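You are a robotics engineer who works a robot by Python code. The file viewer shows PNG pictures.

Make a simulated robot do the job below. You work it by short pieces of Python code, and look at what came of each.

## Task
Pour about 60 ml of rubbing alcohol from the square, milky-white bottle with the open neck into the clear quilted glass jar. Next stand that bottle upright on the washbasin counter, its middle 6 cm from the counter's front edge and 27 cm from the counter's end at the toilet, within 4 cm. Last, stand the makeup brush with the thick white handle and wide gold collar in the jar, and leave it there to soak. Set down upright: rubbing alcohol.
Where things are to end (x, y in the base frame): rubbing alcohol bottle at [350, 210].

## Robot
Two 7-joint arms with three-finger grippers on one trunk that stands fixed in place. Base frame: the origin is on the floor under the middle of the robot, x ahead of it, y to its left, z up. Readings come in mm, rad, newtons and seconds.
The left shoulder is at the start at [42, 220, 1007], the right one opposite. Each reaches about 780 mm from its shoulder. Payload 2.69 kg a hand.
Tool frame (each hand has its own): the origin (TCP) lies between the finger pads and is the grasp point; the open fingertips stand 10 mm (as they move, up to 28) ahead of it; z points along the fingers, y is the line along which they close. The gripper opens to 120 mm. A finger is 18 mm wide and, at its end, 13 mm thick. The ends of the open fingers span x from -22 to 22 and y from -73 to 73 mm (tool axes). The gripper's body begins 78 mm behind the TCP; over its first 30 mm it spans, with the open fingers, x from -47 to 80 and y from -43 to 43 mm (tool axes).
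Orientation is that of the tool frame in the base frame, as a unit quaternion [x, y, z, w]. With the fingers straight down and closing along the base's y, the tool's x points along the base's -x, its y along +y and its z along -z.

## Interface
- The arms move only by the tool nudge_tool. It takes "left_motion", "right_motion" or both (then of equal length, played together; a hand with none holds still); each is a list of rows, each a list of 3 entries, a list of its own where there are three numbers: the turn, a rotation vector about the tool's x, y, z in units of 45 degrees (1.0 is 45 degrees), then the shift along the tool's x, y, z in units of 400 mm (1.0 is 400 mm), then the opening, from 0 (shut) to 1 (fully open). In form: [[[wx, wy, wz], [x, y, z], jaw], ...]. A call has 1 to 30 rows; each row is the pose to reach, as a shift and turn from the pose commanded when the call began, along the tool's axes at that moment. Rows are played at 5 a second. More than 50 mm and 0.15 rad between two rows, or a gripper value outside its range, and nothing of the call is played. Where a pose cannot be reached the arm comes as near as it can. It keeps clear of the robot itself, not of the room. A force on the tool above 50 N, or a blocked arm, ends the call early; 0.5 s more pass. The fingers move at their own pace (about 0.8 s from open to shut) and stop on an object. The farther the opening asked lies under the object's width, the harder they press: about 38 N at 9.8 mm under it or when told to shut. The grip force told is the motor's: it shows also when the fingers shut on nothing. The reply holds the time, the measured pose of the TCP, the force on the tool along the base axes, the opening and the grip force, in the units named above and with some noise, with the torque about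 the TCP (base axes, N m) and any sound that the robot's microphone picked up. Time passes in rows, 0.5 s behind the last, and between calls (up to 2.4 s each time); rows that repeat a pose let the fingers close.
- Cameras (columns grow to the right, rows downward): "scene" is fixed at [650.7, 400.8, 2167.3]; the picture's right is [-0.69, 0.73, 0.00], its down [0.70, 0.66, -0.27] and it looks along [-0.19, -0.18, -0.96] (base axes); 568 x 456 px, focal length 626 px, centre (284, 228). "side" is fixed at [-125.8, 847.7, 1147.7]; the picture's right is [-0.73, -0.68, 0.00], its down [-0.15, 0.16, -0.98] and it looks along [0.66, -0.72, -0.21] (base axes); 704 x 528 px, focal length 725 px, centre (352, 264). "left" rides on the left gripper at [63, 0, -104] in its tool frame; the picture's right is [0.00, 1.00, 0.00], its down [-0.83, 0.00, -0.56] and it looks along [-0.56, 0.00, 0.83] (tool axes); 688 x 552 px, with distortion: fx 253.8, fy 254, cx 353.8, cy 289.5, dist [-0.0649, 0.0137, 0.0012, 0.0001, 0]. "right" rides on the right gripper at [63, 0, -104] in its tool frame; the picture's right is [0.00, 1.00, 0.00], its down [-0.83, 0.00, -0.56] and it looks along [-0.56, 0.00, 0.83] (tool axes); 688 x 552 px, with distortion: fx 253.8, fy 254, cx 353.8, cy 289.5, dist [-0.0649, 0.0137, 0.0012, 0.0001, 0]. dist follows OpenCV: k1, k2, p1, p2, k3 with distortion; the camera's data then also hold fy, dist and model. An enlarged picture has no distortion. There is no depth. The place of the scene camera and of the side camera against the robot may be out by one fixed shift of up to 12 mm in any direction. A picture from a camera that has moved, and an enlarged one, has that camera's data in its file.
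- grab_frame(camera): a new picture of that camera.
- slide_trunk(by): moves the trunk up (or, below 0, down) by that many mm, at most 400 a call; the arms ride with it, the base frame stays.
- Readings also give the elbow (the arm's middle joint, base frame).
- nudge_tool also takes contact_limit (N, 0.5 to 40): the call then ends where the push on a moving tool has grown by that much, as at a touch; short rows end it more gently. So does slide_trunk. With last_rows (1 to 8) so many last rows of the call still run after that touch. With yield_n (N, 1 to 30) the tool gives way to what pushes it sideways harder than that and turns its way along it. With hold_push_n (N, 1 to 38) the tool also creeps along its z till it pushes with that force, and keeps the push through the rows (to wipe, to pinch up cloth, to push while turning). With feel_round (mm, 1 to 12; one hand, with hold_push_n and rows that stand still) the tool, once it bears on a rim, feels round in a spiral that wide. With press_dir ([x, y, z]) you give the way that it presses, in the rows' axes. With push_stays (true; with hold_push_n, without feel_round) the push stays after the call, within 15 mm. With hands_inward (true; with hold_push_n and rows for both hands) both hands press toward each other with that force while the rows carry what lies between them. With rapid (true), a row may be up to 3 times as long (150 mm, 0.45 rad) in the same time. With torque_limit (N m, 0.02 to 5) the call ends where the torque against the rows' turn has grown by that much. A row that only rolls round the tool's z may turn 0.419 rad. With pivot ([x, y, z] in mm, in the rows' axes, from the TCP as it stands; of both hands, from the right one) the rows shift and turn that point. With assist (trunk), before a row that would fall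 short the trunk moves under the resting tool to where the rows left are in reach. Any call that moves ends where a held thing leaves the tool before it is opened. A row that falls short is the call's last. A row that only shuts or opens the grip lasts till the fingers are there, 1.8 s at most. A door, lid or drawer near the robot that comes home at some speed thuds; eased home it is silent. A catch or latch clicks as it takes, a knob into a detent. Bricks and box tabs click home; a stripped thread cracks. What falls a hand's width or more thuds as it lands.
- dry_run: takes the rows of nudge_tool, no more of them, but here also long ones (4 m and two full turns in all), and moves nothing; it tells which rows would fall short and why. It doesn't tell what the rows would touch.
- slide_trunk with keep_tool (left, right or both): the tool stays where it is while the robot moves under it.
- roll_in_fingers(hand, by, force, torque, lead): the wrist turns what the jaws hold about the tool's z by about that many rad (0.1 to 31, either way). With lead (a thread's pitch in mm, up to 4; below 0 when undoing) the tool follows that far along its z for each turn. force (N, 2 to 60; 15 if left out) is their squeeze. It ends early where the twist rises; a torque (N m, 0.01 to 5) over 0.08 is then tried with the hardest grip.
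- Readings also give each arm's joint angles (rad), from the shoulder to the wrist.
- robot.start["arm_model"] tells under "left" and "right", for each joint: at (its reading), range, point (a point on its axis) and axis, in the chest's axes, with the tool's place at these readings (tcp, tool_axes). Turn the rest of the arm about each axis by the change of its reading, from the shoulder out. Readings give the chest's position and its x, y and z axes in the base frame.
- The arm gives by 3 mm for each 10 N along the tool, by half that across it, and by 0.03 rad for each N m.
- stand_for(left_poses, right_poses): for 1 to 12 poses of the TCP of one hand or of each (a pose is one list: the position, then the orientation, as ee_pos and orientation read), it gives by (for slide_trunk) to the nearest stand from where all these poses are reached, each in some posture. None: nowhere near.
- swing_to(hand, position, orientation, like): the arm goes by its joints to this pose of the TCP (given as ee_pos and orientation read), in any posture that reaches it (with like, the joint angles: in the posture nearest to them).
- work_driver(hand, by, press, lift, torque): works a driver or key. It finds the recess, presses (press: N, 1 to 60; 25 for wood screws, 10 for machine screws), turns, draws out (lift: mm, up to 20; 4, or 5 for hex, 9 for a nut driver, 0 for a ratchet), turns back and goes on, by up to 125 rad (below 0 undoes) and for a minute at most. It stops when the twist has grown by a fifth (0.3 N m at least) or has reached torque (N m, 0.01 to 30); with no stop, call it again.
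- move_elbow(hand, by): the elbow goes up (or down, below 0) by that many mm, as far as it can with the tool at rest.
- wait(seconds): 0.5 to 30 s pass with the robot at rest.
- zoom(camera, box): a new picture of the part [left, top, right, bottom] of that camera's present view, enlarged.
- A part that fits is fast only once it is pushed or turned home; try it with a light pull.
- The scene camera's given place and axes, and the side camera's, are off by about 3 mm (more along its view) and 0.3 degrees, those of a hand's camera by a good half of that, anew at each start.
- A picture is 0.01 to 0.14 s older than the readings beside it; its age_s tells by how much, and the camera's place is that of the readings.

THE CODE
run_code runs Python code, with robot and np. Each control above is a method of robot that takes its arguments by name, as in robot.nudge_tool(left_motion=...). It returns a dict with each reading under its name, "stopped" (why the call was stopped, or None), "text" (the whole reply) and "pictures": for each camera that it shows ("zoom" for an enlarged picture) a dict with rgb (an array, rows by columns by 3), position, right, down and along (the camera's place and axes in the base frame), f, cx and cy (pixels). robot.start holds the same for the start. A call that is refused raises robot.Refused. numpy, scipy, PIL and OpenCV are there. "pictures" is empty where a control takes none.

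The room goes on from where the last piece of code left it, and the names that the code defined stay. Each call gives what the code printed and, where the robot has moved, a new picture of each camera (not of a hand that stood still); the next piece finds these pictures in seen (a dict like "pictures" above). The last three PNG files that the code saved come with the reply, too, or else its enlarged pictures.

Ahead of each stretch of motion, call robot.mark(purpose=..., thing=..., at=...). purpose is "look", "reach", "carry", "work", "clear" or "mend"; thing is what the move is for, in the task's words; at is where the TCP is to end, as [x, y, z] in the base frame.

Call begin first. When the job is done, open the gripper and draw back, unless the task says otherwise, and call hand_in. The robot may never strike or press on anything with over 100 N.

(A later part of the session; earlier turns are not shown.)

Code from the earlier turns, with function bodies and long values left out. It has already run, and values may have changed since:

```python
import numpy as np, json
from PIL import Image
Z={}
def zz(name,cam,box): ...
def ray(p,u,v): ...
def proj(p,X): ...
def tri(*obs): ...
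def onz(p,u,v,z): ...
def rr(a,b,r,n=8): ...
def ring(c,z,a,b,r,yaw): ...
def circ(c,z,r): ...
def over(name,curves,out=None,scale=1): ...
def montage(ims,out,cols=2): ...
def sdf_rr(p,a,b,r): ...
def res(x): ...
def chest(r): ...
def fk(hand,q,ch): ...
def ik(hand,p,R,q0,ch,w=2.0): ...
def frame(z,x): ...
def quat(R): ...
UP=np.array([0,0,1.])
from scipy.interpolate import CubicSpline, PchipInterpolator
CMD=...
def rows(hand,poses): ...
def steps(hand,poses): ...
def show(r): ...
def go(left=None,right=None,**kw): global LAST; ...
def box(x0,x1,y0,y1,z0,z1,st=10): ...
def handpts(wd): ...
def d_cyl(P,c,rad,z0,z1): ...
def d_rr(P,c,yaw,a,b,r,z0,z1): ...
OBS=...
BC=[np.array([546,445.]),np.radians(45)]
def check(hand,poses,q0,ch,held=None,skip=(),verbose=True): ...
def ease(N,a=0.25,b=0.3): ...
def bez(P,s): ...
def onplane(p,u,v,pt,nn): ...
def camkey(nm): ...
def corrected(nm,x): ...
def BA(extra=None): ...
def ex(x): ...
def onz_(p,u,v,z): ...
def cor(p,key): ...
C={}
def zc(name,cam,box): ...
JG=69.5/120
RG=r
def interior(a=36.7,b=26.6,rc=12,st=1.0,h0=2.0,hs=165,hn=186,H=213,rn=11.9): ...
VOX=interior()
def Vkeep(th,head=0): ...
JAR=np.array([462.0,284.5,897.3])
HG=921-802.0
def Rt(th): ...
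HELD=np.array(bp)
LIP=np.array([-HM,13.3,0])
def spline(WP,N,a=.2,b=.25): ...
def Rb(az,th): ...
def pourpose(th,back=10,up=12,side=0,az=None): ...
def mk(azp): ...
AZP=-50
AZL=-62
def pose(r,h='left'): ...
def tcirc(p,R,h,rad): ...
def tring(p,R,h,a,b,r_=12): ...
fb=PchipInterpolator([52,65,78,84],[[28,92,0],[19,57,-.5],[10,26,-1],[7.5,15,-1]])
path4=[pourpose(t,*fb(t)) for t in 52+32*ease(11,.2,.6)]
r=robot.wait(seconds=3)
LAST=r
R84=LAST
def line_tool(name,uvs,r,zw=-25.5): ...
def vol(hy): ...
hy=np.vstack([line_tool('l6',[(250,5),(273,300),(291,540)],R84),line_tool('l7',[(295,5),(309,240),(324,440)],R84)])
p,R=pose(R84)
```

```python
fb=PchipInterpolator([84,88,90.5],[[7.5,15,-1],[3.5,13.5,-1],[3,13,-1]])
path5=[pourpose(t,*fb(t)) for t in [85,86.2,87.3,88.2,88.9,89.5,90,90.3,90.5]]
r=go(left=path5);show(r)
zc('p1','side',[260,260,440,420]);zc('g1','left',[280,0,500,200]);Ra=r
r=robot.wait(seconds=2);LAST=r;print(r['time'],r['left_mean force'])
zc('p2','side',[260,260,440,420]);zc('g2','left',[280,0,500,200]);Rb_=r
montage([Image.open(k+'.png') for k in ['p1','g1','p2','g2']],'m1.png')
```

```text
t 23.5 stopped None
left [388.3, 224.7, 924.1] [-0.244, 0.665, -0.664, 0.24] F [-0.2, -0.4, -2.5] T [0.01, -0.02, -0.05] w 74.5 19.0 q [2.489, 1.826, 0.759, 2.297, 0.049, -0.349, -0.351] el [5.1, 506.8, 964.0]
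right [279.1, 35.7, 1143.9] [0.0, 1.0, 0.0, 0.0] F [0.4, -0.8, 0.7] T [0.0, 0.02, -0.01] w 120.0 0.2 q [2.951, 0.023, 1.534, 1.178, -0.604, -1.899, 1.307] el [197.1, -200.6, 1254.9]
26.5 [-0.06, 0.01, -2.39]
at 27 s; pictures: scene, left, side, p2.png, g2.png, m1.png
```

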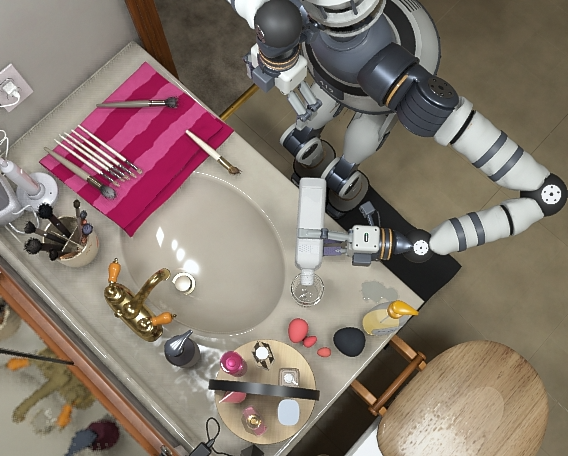

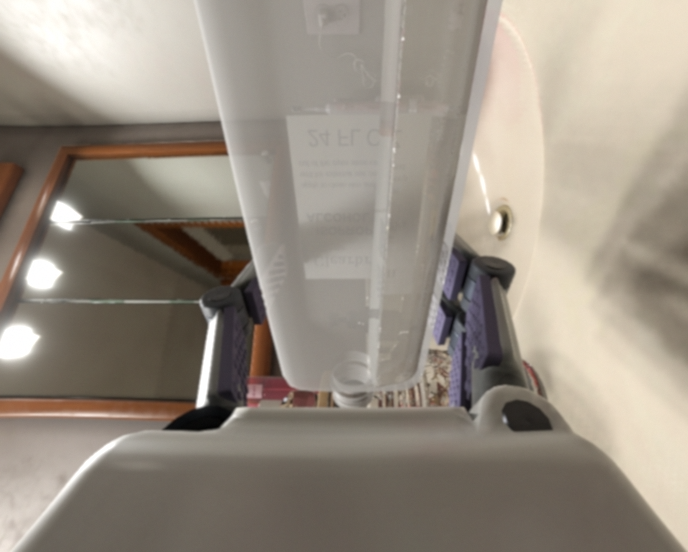

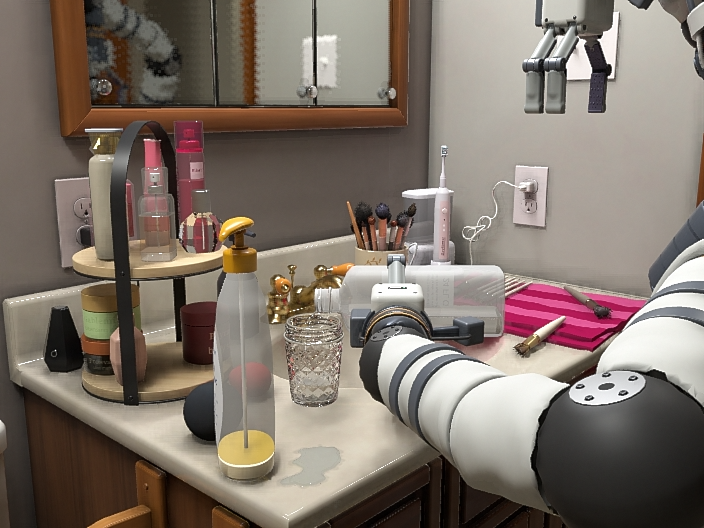

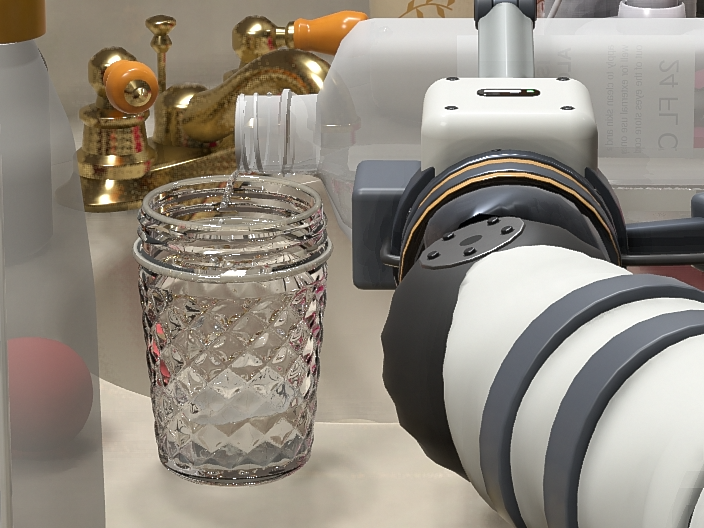

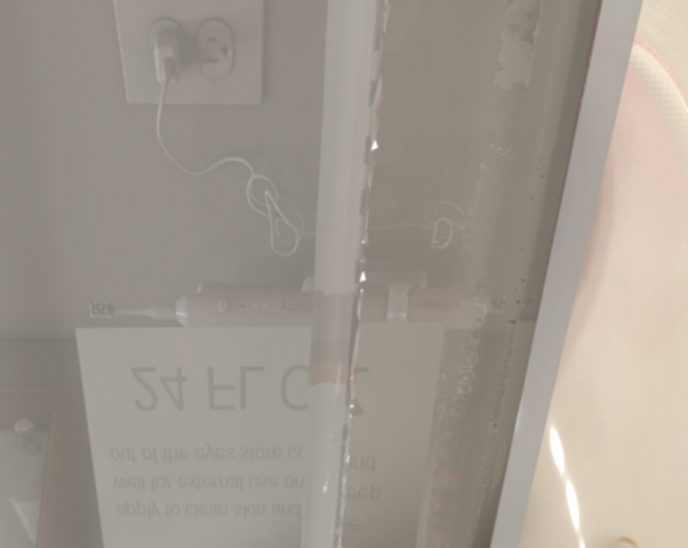

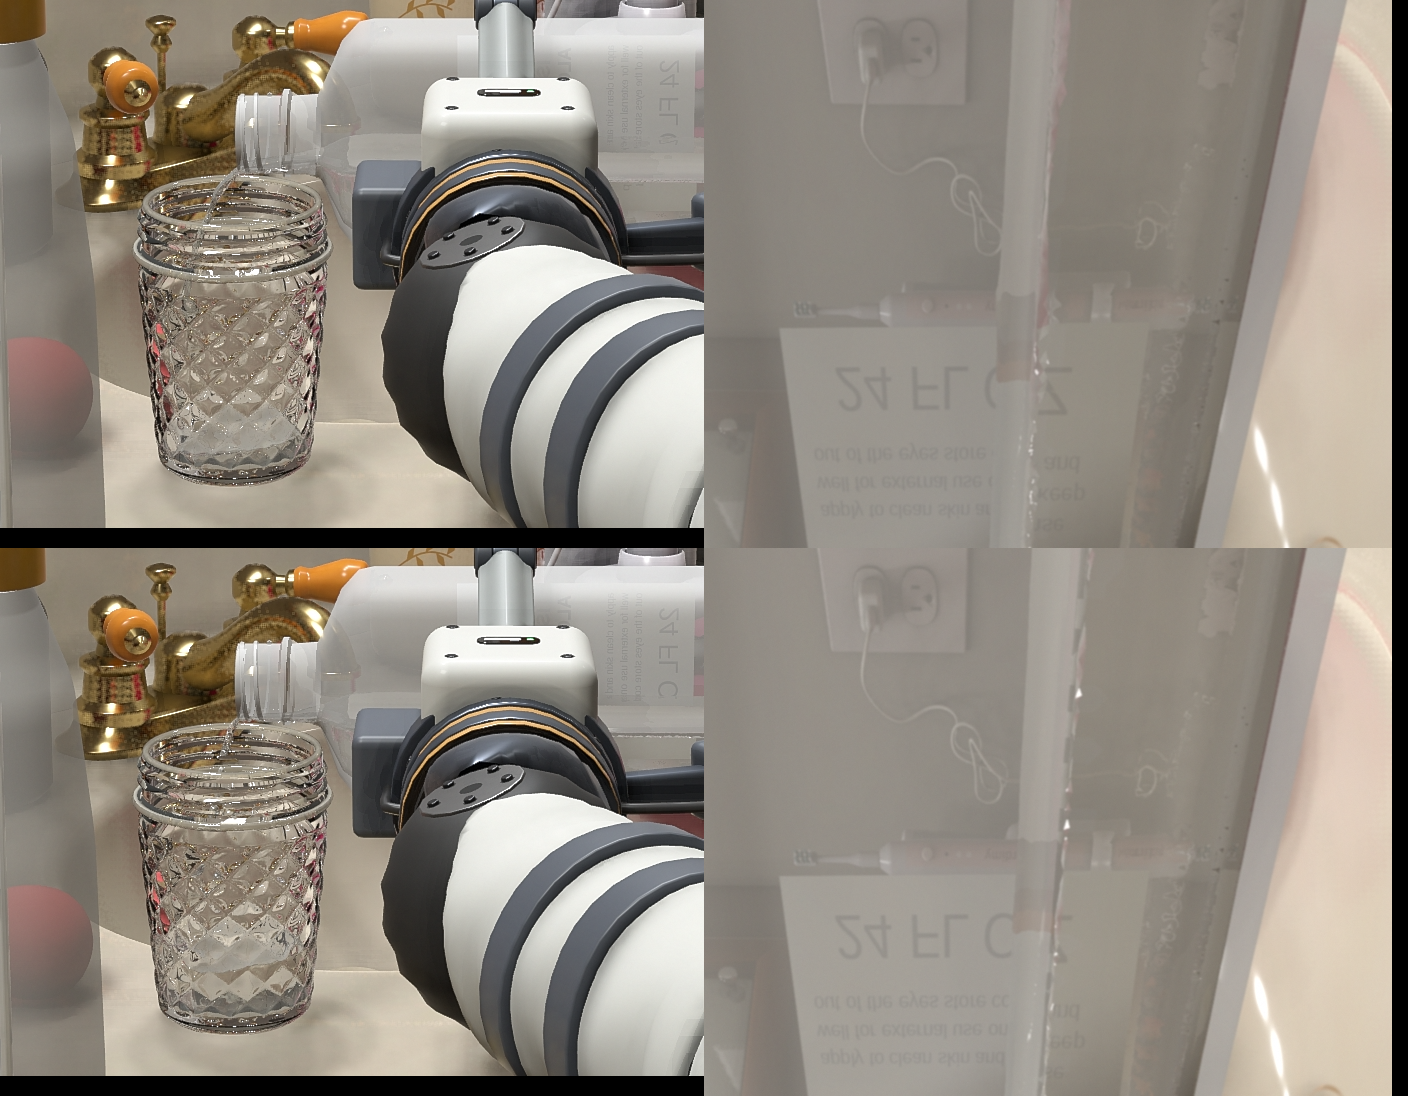

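```python
print('g1',vol(line_tool('g1',[(360,5),(343,300),(328,540)],Ra)))
print('g2',vol(line_tool('g2',[(385,5),(362,300),(342,540)],Rb_)))
zc('g3','left',[280,0,500,200]);zc('g4','left',[280,200,500,410]);zc('p3','side',[260,260,440,420]);zc('t9','scene',[270,245,350,315])
def surf(name,r,V,th,zw):
    t=np.radians(th);z=VOX[:,2]*np.cos(t)-VOX[:,0]*np.sin(t);lev=np.partition(z,int(V*1000))[int(V*1000)]
    h=np.linspace(10,165,20);y=(h*np.cos(t)-lev)/np.sin(t);p,R=pose(r)
    return np.c_[HG-h,y,np.full(20,zw)]@R.T+p
p,R=pose(LAST);th=np.degrees(np.arccos((-R[:,0])[2]));print(th)
cur=[surf('g3',LAST,V,th+.15,-25.5) for V in [240,220,200]]
montage([over(C['g3'],cur),over(C['g4'],cur),Image.open('p3.png'),Image.open('t9.png')],'m1.png')
```

```text
g1 (np.float64(228.092), np.float64(89.37209552450874), np.float64(11.145888395957016))
g2 (np.float64(214.281), np.float64(90.27933874912671), np.float64(12.633487470569325))
90.66446725195446
at 31 s; pictures: p3.png, t9.png, m1.png
```

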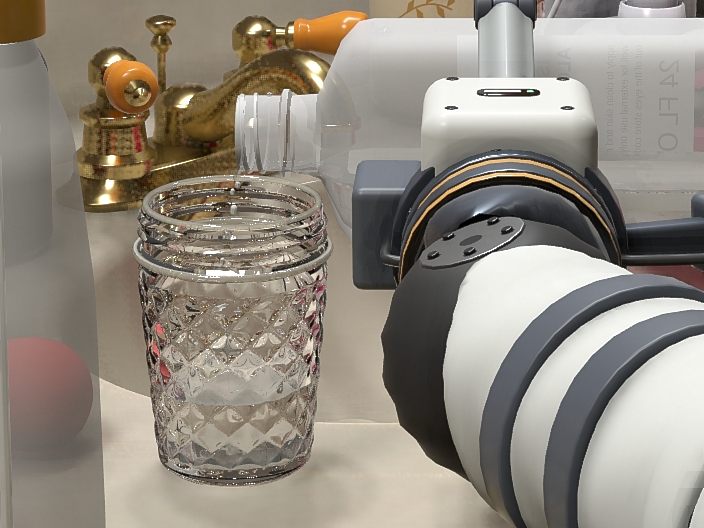

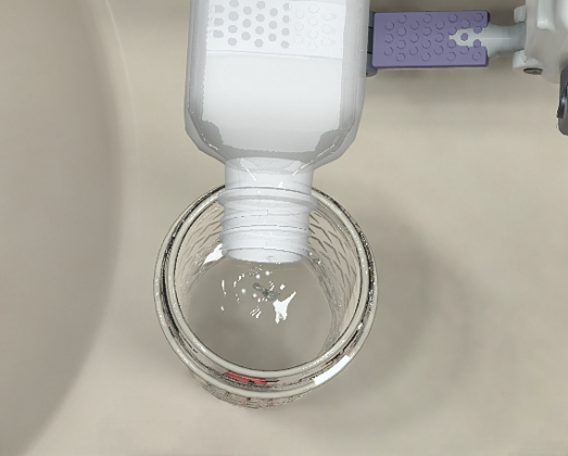

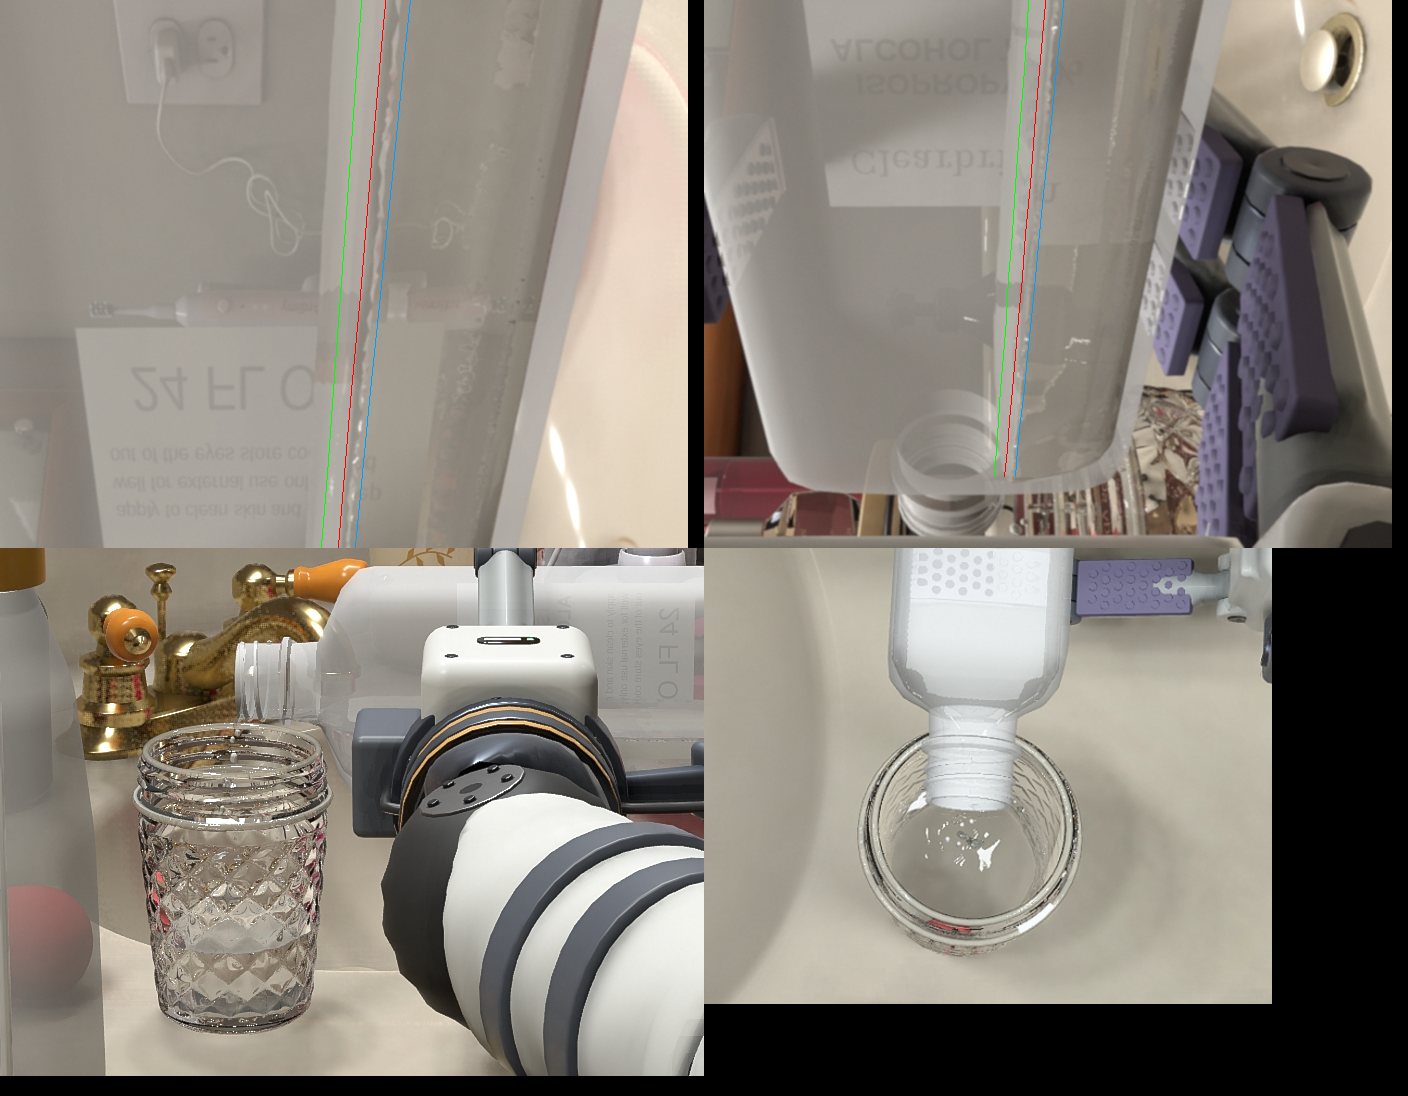

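```python
print('g3',vol(np.vstack([line_tool('g3',[(398,5),(387,150),(374,300),(354,540)],LAST),line_tool('g4',[(352,20),(336,180),(322,340)],LAST)])))
zc('j1','side',[270,330,360,415])
cur=[circ(JAR,z,rad) for z,rad in [(802,24.5),(806,24),(826,26)]]
montage([Image.open('j84.png'),Image.open('j1.png'),over(C['j1'],cur)],'m1.png')
for u,v in [(350,476),(350,466),(350,450)]:
    nn=JAR-C['j1']['position'];nn[2]=0;nn/=np.linalg.norm(nn)
    print(v,onplane(C['j1'],u,v,JAR-25*nn,nn))
for v in [300,320,340]: print(v,onplane(C['j1'],350,v,JAR-26*nn,nn))
for uv in [(208,420),(490,420),(196,330),(501,330),(178,130),(520,130)]:
    X=onplane(C['j1'],*uv,JAR,nn);print(uv,X[2],np.linalg.norm((X-JAR)[:2]))
```

```text
g3 (np.float64(205.529), np.float64(90.62344474851139), np.float64(13.574001273427795))
476 [443.5 301.3 802.4]
466 [443.5 301.3 804.4]
450 [443.5 301.3 807.6]
300 [442.6 301.8 837.6]
320 [442.6 301.8 833.7]
340 [442.6 301.9 829.8]
(208, 420) 803.7 26.307793522072497
(490, 420) 802.5 27.79370432310167
(196, 330) 822.0 28.35930182497444
(501, 330) 820.8 29.986663702386124
(178, 130) 862.3 31.045933711196408
(520, 130) 861.1 33.66303610787355
at 33 s; pictures: j1.png, m1.png
```

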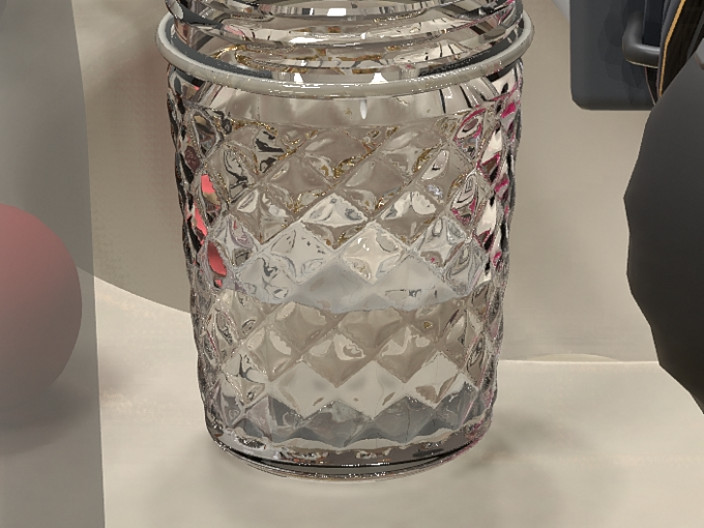

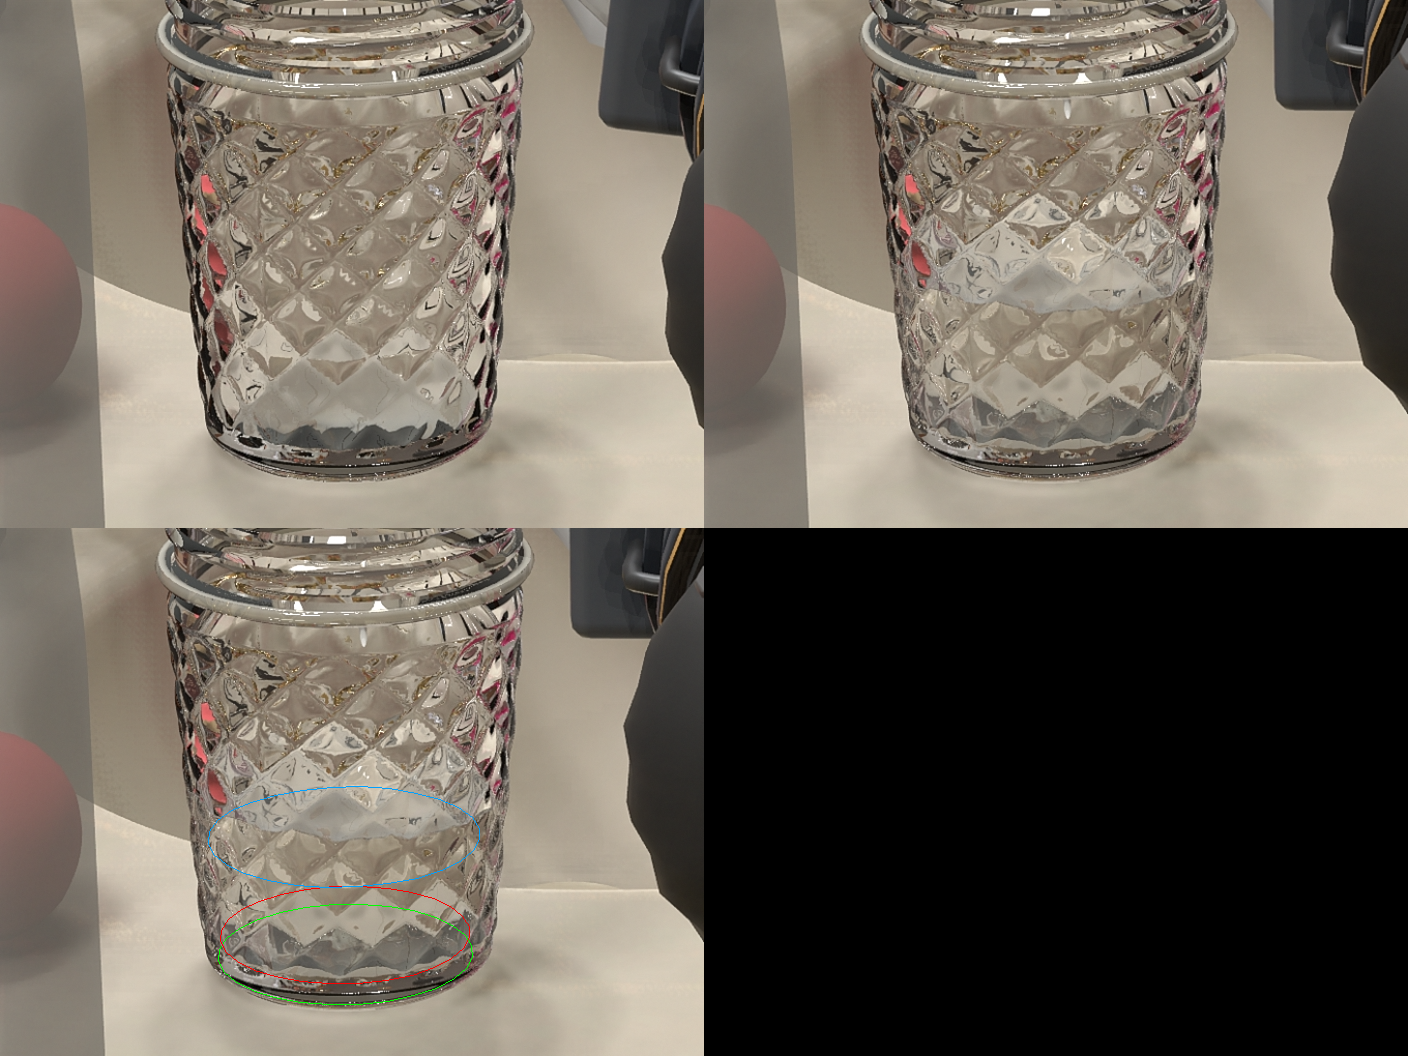

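```python
r=go(left=[pourpose(t,3,13,-1) for t in [90.8,91.05]]);
r=robot.wait(seconds=3);LAST=r;print(r['time'],r['left_mean force']);p,R=pose(r);print(np.degrees(np.arccos((-R[:,0])[2])))
zc('g5','left',[280,0,500,200]);zc('j2','side',[270,330,360,415]);zc('p4','side',[260,260,440,420])
cur=[surf('g5',LAST,V,91.2,-25.5) for V in [205,195,185]]
montage([Image.open('g5.png'),over(C['g5'],cur),Image.open('j2.png'),Image.open('p4.png')],'m1.png')
```

```text
39.9 [0.14, 0.02, -2.01]
91.05211767004572
at 41 s; pictures: scene, side, j2.png, p4.png, m1.png
```

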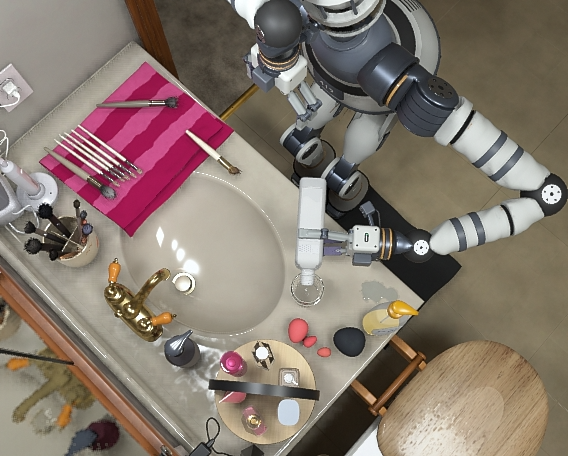

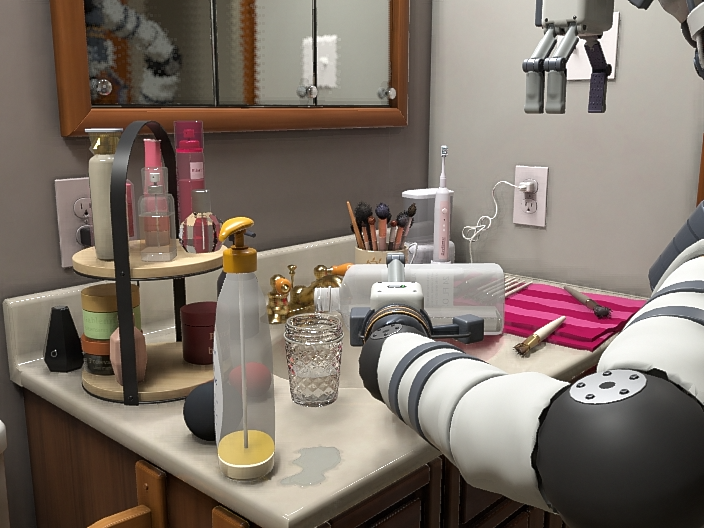

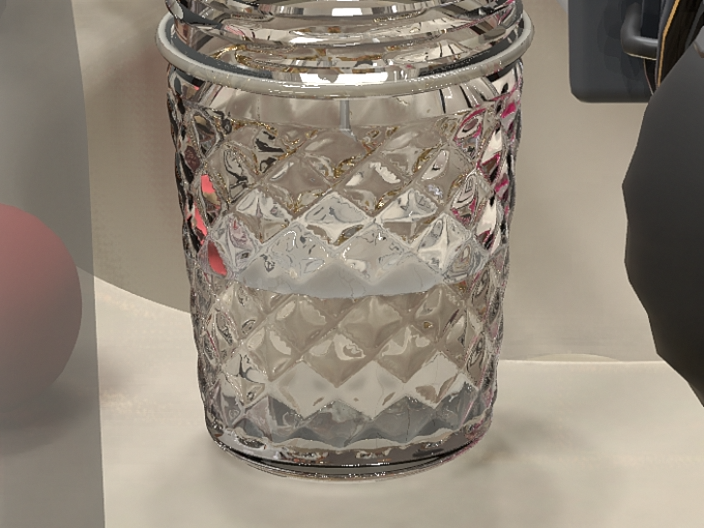

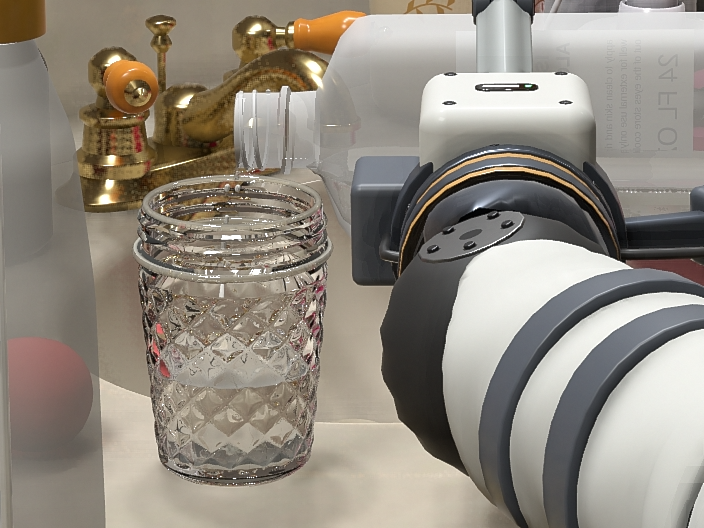

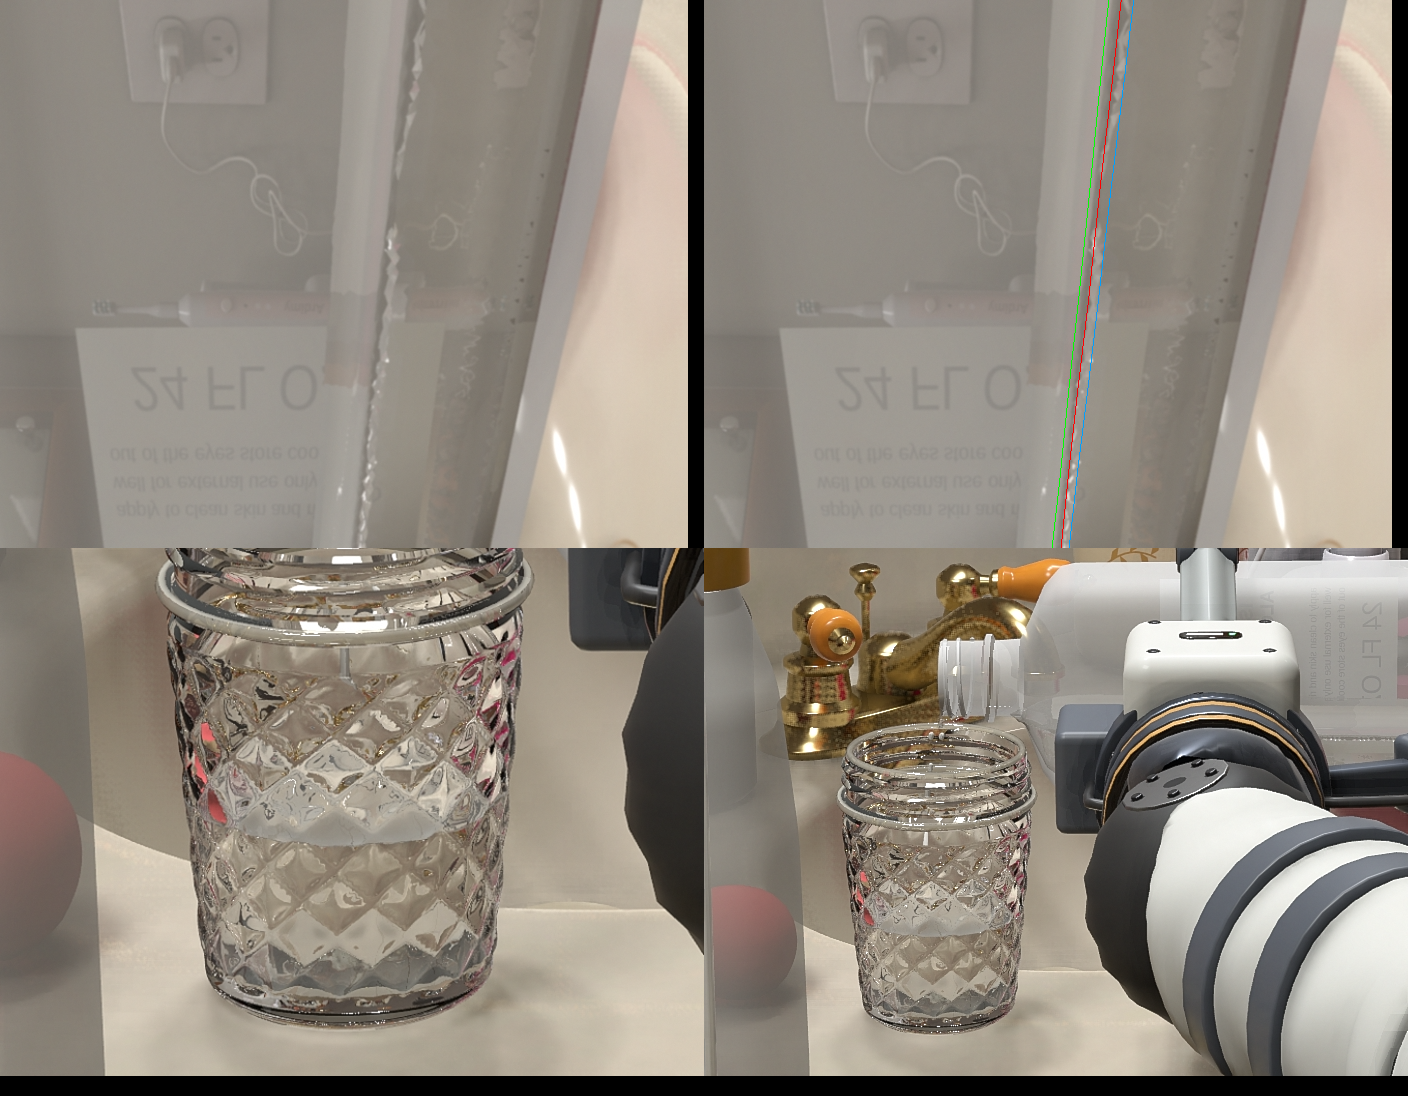

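```python
PL=np.array([351,211,921.])
K=[(91.05,pourpose(91.05,3,13,-1)[0],AZP),(86,pourpose(86,3.5,14,-1)[0],AZP),(78,pourpose(78,8,27,-1)[0],AZP),(65,pourpose(65,19,58,-1)[0],AZP),(48,np.array([372,212,938.]),-52),(28,np.array([360,211,945.]),-57),(10,np.array([353,211,942.]),-61),(0,PL+[0,0,12],AZL)]
f=PchipInterpolator([-k[0] for k in K],[[*k[1],k[2]] for k in K])
ths=91.05*(1-ease(20,.25,.35))
path6=[(f(-t)[:3],Rb(f(-t)[3],t),JG) for t in ths]+[(PL+[0,0,7],Rb(AZL,0),JG),(PL+[0,0,4],Rb(AZL,0),JG)]
print(steps('left',path6))
cl=[(round(OBS['jar'](HELD@R.T+p).min()),round(OBS['counter'](np.vstack([HELD,handpts(75)])@R.T+p).min())) for p,R,_ in path6];print(cl)
d=robot.dry_run(left_motion=rows('left',path6))['text'];print(d)
if 'every row' in d:
    robot.mark(purpose='carry',thing='rubbing alcohol bottle',at=PL.tolist())
    r=go(left=path6);show(r)
    r=go(left=[(PL+[0,0,z],Rb(AZL,0),JG) for z in [2,0.5,-1,-2]],contact_limit=4);show(r);print(r['text'][:200])
    zc('g6','left',[200,90,500,300]);zc('p5','side',[260,230,520,440])
```

```text
[6.19 0.1 ]
[(4, 60), (3, 55), (4, 53), (7, 52), (16, 45), (22, 41), (30, 36), (39, 32), (46, 28), (52, 25), (59, 23), (63, 21), (65, 19), (66, 17), (66, 16), (65, 16), (63, 15), (62, 13), (60, 12), (60, 12), (60, 6), (60, 4)]
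every row is in reach
t 48.1 stopped None
left [351.2, 210.9, 925.4] [0.365, 0.605, -0.365, 0.606] F [0.1, -0.4, -2.0] T [0.02, 0.01, 0.0] w 74.5 18.0 q [2.69, 1.925, 0.668, 2.267, -0.304, -0.63, -1.576] el [-8.1, 498.5, 935.4]
right [279.1, 35.6, 1143.9] [0.0, 1.0, 0.0, 0.0] F [-0.4, -0.5, 0.8] T [-0.01, 0.01, -0.03] w 120.0 0.1 q [2.965, 0.017, 1.539, 1.161, -0.604, -1.911, 1.307] el [199.4, -195.4, 1253.7]
t 49.5 stopped stopped in row 4 (left hand): the force on the tool changed by as much as was asked; the commanded pose now lies on the row's line, as far along as the tool got
left [352.5, 212.0, 919.9] [0.364, 0.606, -0.363, 0.607] F [-0.1, 0.6, -0.5] T [-0.04, -0.05, 0.03] w 74.5 18.0 q [2.697, 1.927, 0.646, 2.264, -0.3, -0.627, -1.595] el [-3.0, 498.6, 931.1]
right [279.1, 35.6, 1143.9] [0.0, 1.0, 0.0, 0.0] F [0.0, 0.2, -0.5] T [-0.02, 0.0, -0.01] w 120.0 0.1 q [2.965, 0.017, 1.539, 1.161, -0.604, -1.911, 1.307] el [199.4, -195.4, 1253.7]
time: 49.5
left_ee_pos: [352.5, 212.0, 919.9]
left_orientation: [0.364, 0.606, -0.363, 0.607]
left_ft_force: [-0.1, 0.6, -0.5]
left_ft_torque: [-0.04, -0.05, 0.03]
left_gripper_width: 74.5
left_grasp_
at 50 s; pictures: scene, left, side, g6.png, p5.png
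```

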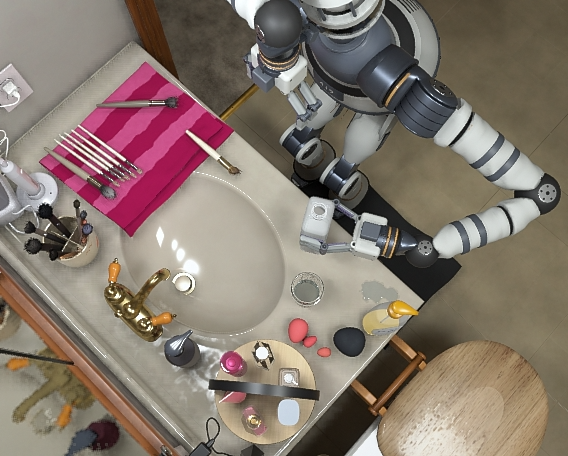

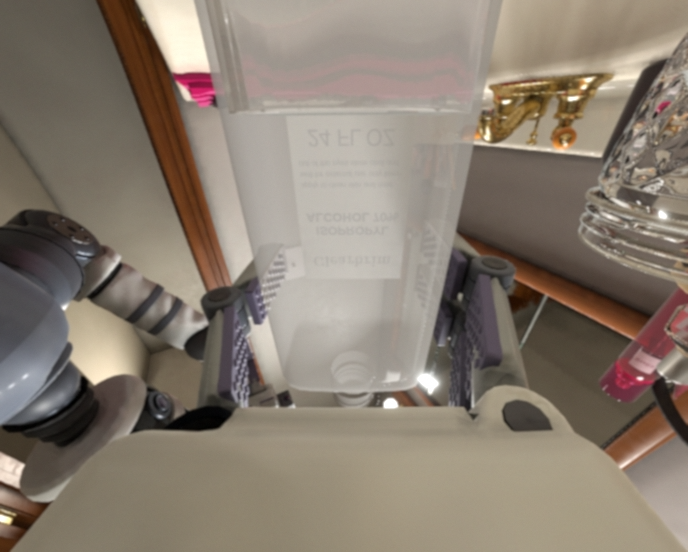

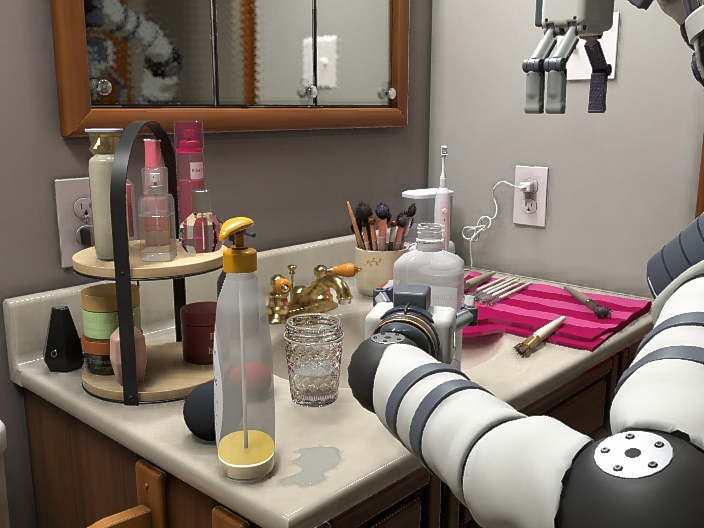

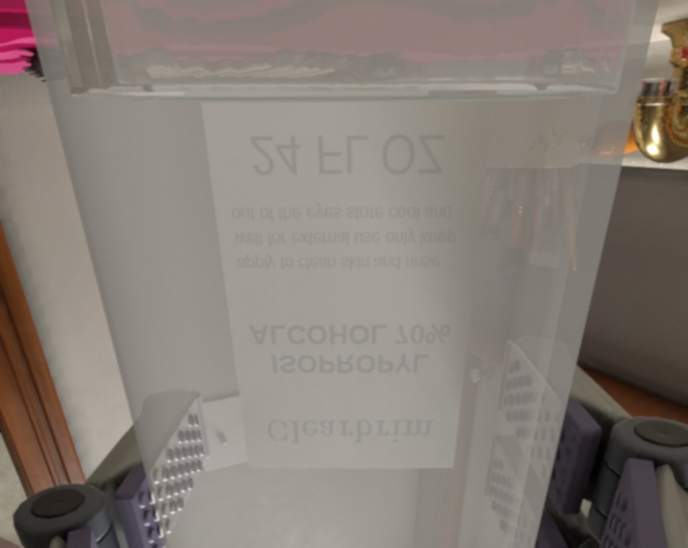

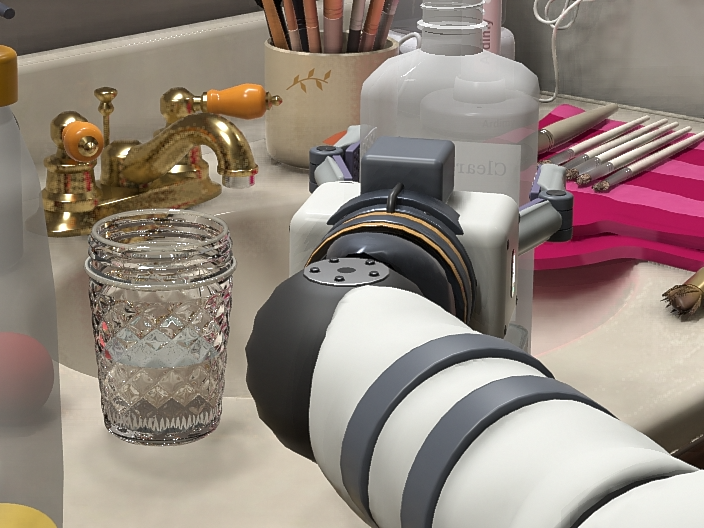

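```python
lv=line_tool('g6',[(200,97),(350,97),(500,96)],LAST);print(lv,(70.2-lv[:,0].mean())*np.array([3.5,3.78]))
zc('b1','scene',[172,118,252,182]);zc('b2','side',[495,300,585,368]);zc('b3','right',[220,185,335,260]);zc('j3','side',[270,330,360,415])
montage([Image.open(k+'.png') for k in ['b1','b2','b3','j3']],'m1.png')
```

```text
[[ 54.01 -17.09]
 [ 54.1    0.27]
 [ 54.09  17.62]] [56.45 60.97]
at 50 s; pictures: b3.png, j3.png, m1.png
```

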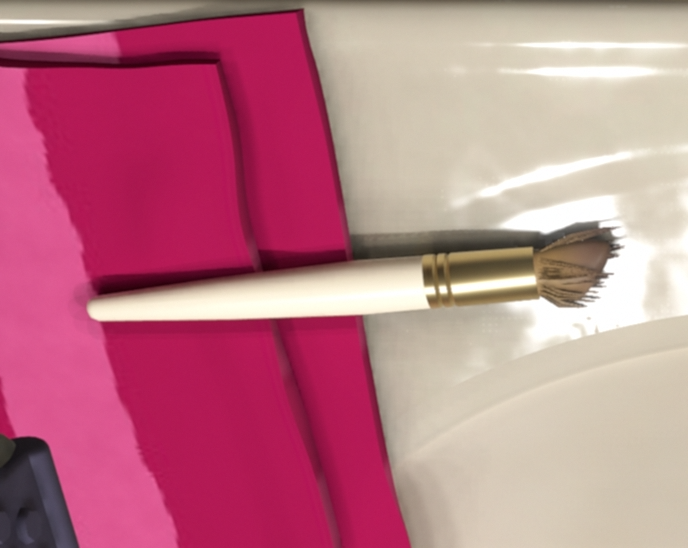

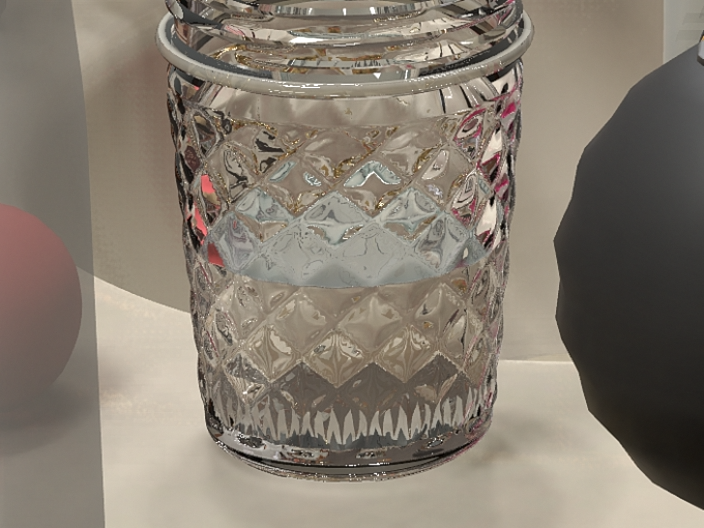

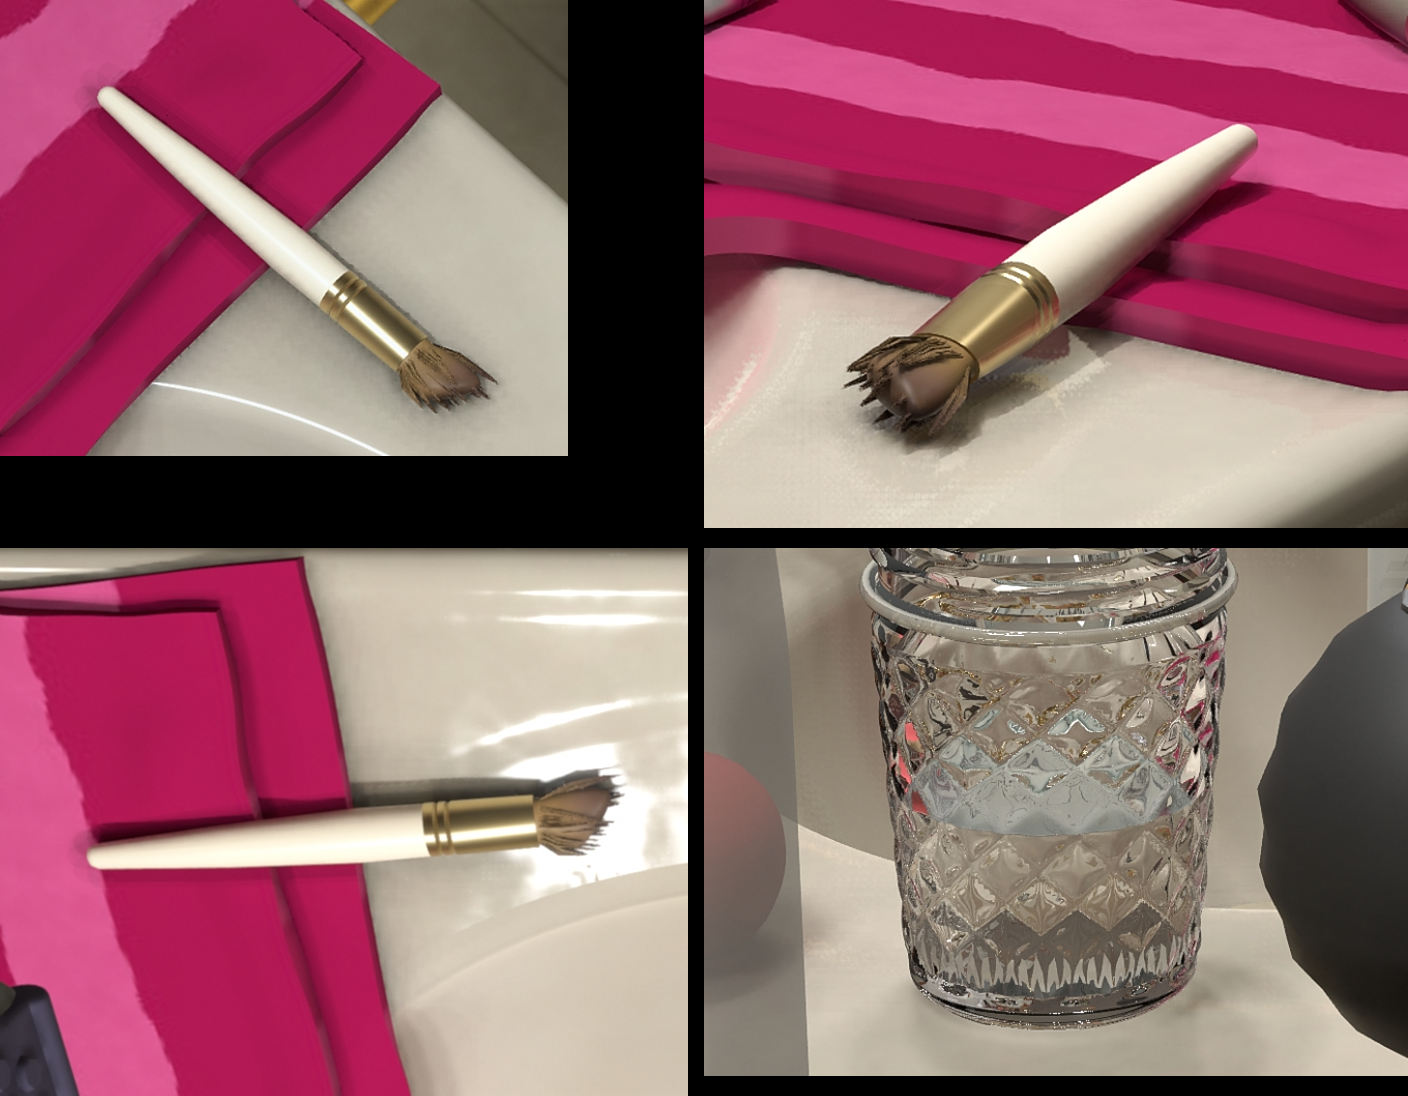

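```python
B={}
for k,o in {'tip':[(106,96),(539,137),(98,307)],'c0':[(341,291),(326,292),(425,282)],'c1':[(414,356),(244,360),(536,274)],'end':[(470,400),(196,405),(612,265)]}.items():
    B[k],e=tri(*[(C[nm],*uv) for nm,uv in zip(['b1','b2','b3'],o)]);print(k,B[k],e)
print('towel top corner',tri((C['b1'],361,60),(C['b3'],218,64),(C['s5'],561,293)))
print('stripe pt',tri((C['b1'],100,104),(C['b3'],103,322)))
for u,v0,v1 in [(120,291,321),(200,277,321),(280,265,320),(360,259,316),(420,256,309)]:
    a_=onz(C['b3'],u,v0,818);b_=onz(C['b3'],u,v1,818);print((a_+b_)/2,np.linalg.norm(a_-b_))
bd=B['c1']-B['tip'];bd/=np.linalg.norm(bd);print(bd,np.linalg.norm(B['end']-B['tip']))
print(LAST['chest position'],LAST['chest axes'])
BC[0]=np.array([352.3,211.8]);BC[1]=np.radians(AZL+90)
```

```text
tip [ 373.  -175.2  820.6] [0.9, 0.6, 0.5]
c0 [366.5 -75.8 813.3] [1.2, 0.3, 1.3]
c1 [365.3 -43.6 808.4] [0.6, 0.5, 1.0]
end [362.8 -20.6 806.2] [0.7, 1.3, 1.3]
towel top corner (array([ 304.9, -126.5,  813.9]), [0.9, 0.4, 0.6])
stripe pt (array([ 376.5, -173.8,  823.2]), [0.5, 0.5])
[ 373.4 -169.2  818. ] 9.701546268507958
[ 371.15 -144.5   818.  ] 14.024621207005902
[ 369.1  -119.95  818.  ] 17.317332358074093
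[367.45 -95.55 818.  ] 17.738658348364456
[365.85 -77.3  818.  ] 16.447796204963158
[-0.06  0.99 -0.09] 155.60385599335254
[24.2, 0.6, 1014.0] [[0.9258, 0.0, -0.3779], [0.0, 1.0, 0.0], [0.3779, 0.0, 0.9258]]
at 50 s; pictures: none, as the robot has not moved
```

```python
pc,Rc=CMD['left'];nl=Rc[:,2].copy();nl[2]=0
END=pc-105*nl+[-14,-7,10]
path7=[(pc,Rc,82/120),(pc,Rc,98/120),(pc+[0,0,.5],Rc,104/120)]+[(bez([pc,pc-70*nl+[0,0,3],END],s),Rc,104/120) for s in ease(8,.35,.35)]
d=robot.dry_run(left_motion=rows('left',path7))['text'];print(d)
if 'every row' in d:
    robot.mark(purpose='clear',thing='rubbing alcohol bottle',at=END.round().tolist())
    r=go(left=path7);show(r)
print('spout',tri((C['s8'],332,345),(C['scene0'],165,273)))
GB=B['tip']+33*bd
for nm,sg in [('A',-1),('B',1)]:
    Rgb=frame([0,0,-1],sg*bd);pg=GB+[0,0,24]
    q,e=ik('right',pg,Rgb,np.array(LAST['right_joint angles'])+[0,0,0,0,0,0,-sg*1.5],chest(LAST),1.0);print(nm,'grasp',q,e,fk('right',q,chest(LAST))[2][3])
    zf=np.array([0,np.cos(.26),-np.sin(.26)]);Rf=frame(zf,-sg*UP)
    q,e=ik('right',np.array([462,285,935]),Rf,q+[0,0,0,0,0,0,sg*3],chest(LAST),1.0);print(nm,'final',q,e,fk('right',q,chest(LAST))[2][3])
```

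```text
every row is in reach
t 53.3 stopped None
left [287.5, 297.5, 931.6] [0.363, 0.606, -0.362, 0.608] F [0.4, 0.0, -0.4] T [-0.01, -0.01, -0.04] w 103.4 0.1 q [2.489, 2.218, 1.035, 2.154, -0.361, -1.073, -1.47] el [-85.0, 467.8, 916.6]
right [279.0, 35.6, 1144.0] [0.0, 1.0, 0.0, 0.0] F [1.0, -0.3, -0.2] T [0.0, -0.02, 0.01] w 120.0 0.0 q [2.965, 0.017, 1.539, 1.161, -0.602, -1.911, 1.306] el [199.4, -195.4, 1253.7]
spout (array([640.8,  37.2, 839.8]), [3.0, 3.0])
A grasp [ 2.29  0.72  1.38  2.04 -1.34 -1.49 -0.35] 0.01785765947998424 [ 268.15 -391.9  1077.67]
A final [ 2.32 -0.24  0.86  1.07 -2.16  0.57 -1.99] 0.04287484500902269 [ 308.33 -128.37 1088.34]
B grasp [ 2.97  0.26  0.49  2.04 -0.66 -0.8   2.32] 0.030668790546134212 [ 215.65 -280.95 1234.34]
B final [ 1.67 -0.15  2.01  1.07  1.83  0.7   2.38] 0.04454873200949799 [ 318.1  -150.24  936.42]
at 53 s; pictures: scene, left, side
```

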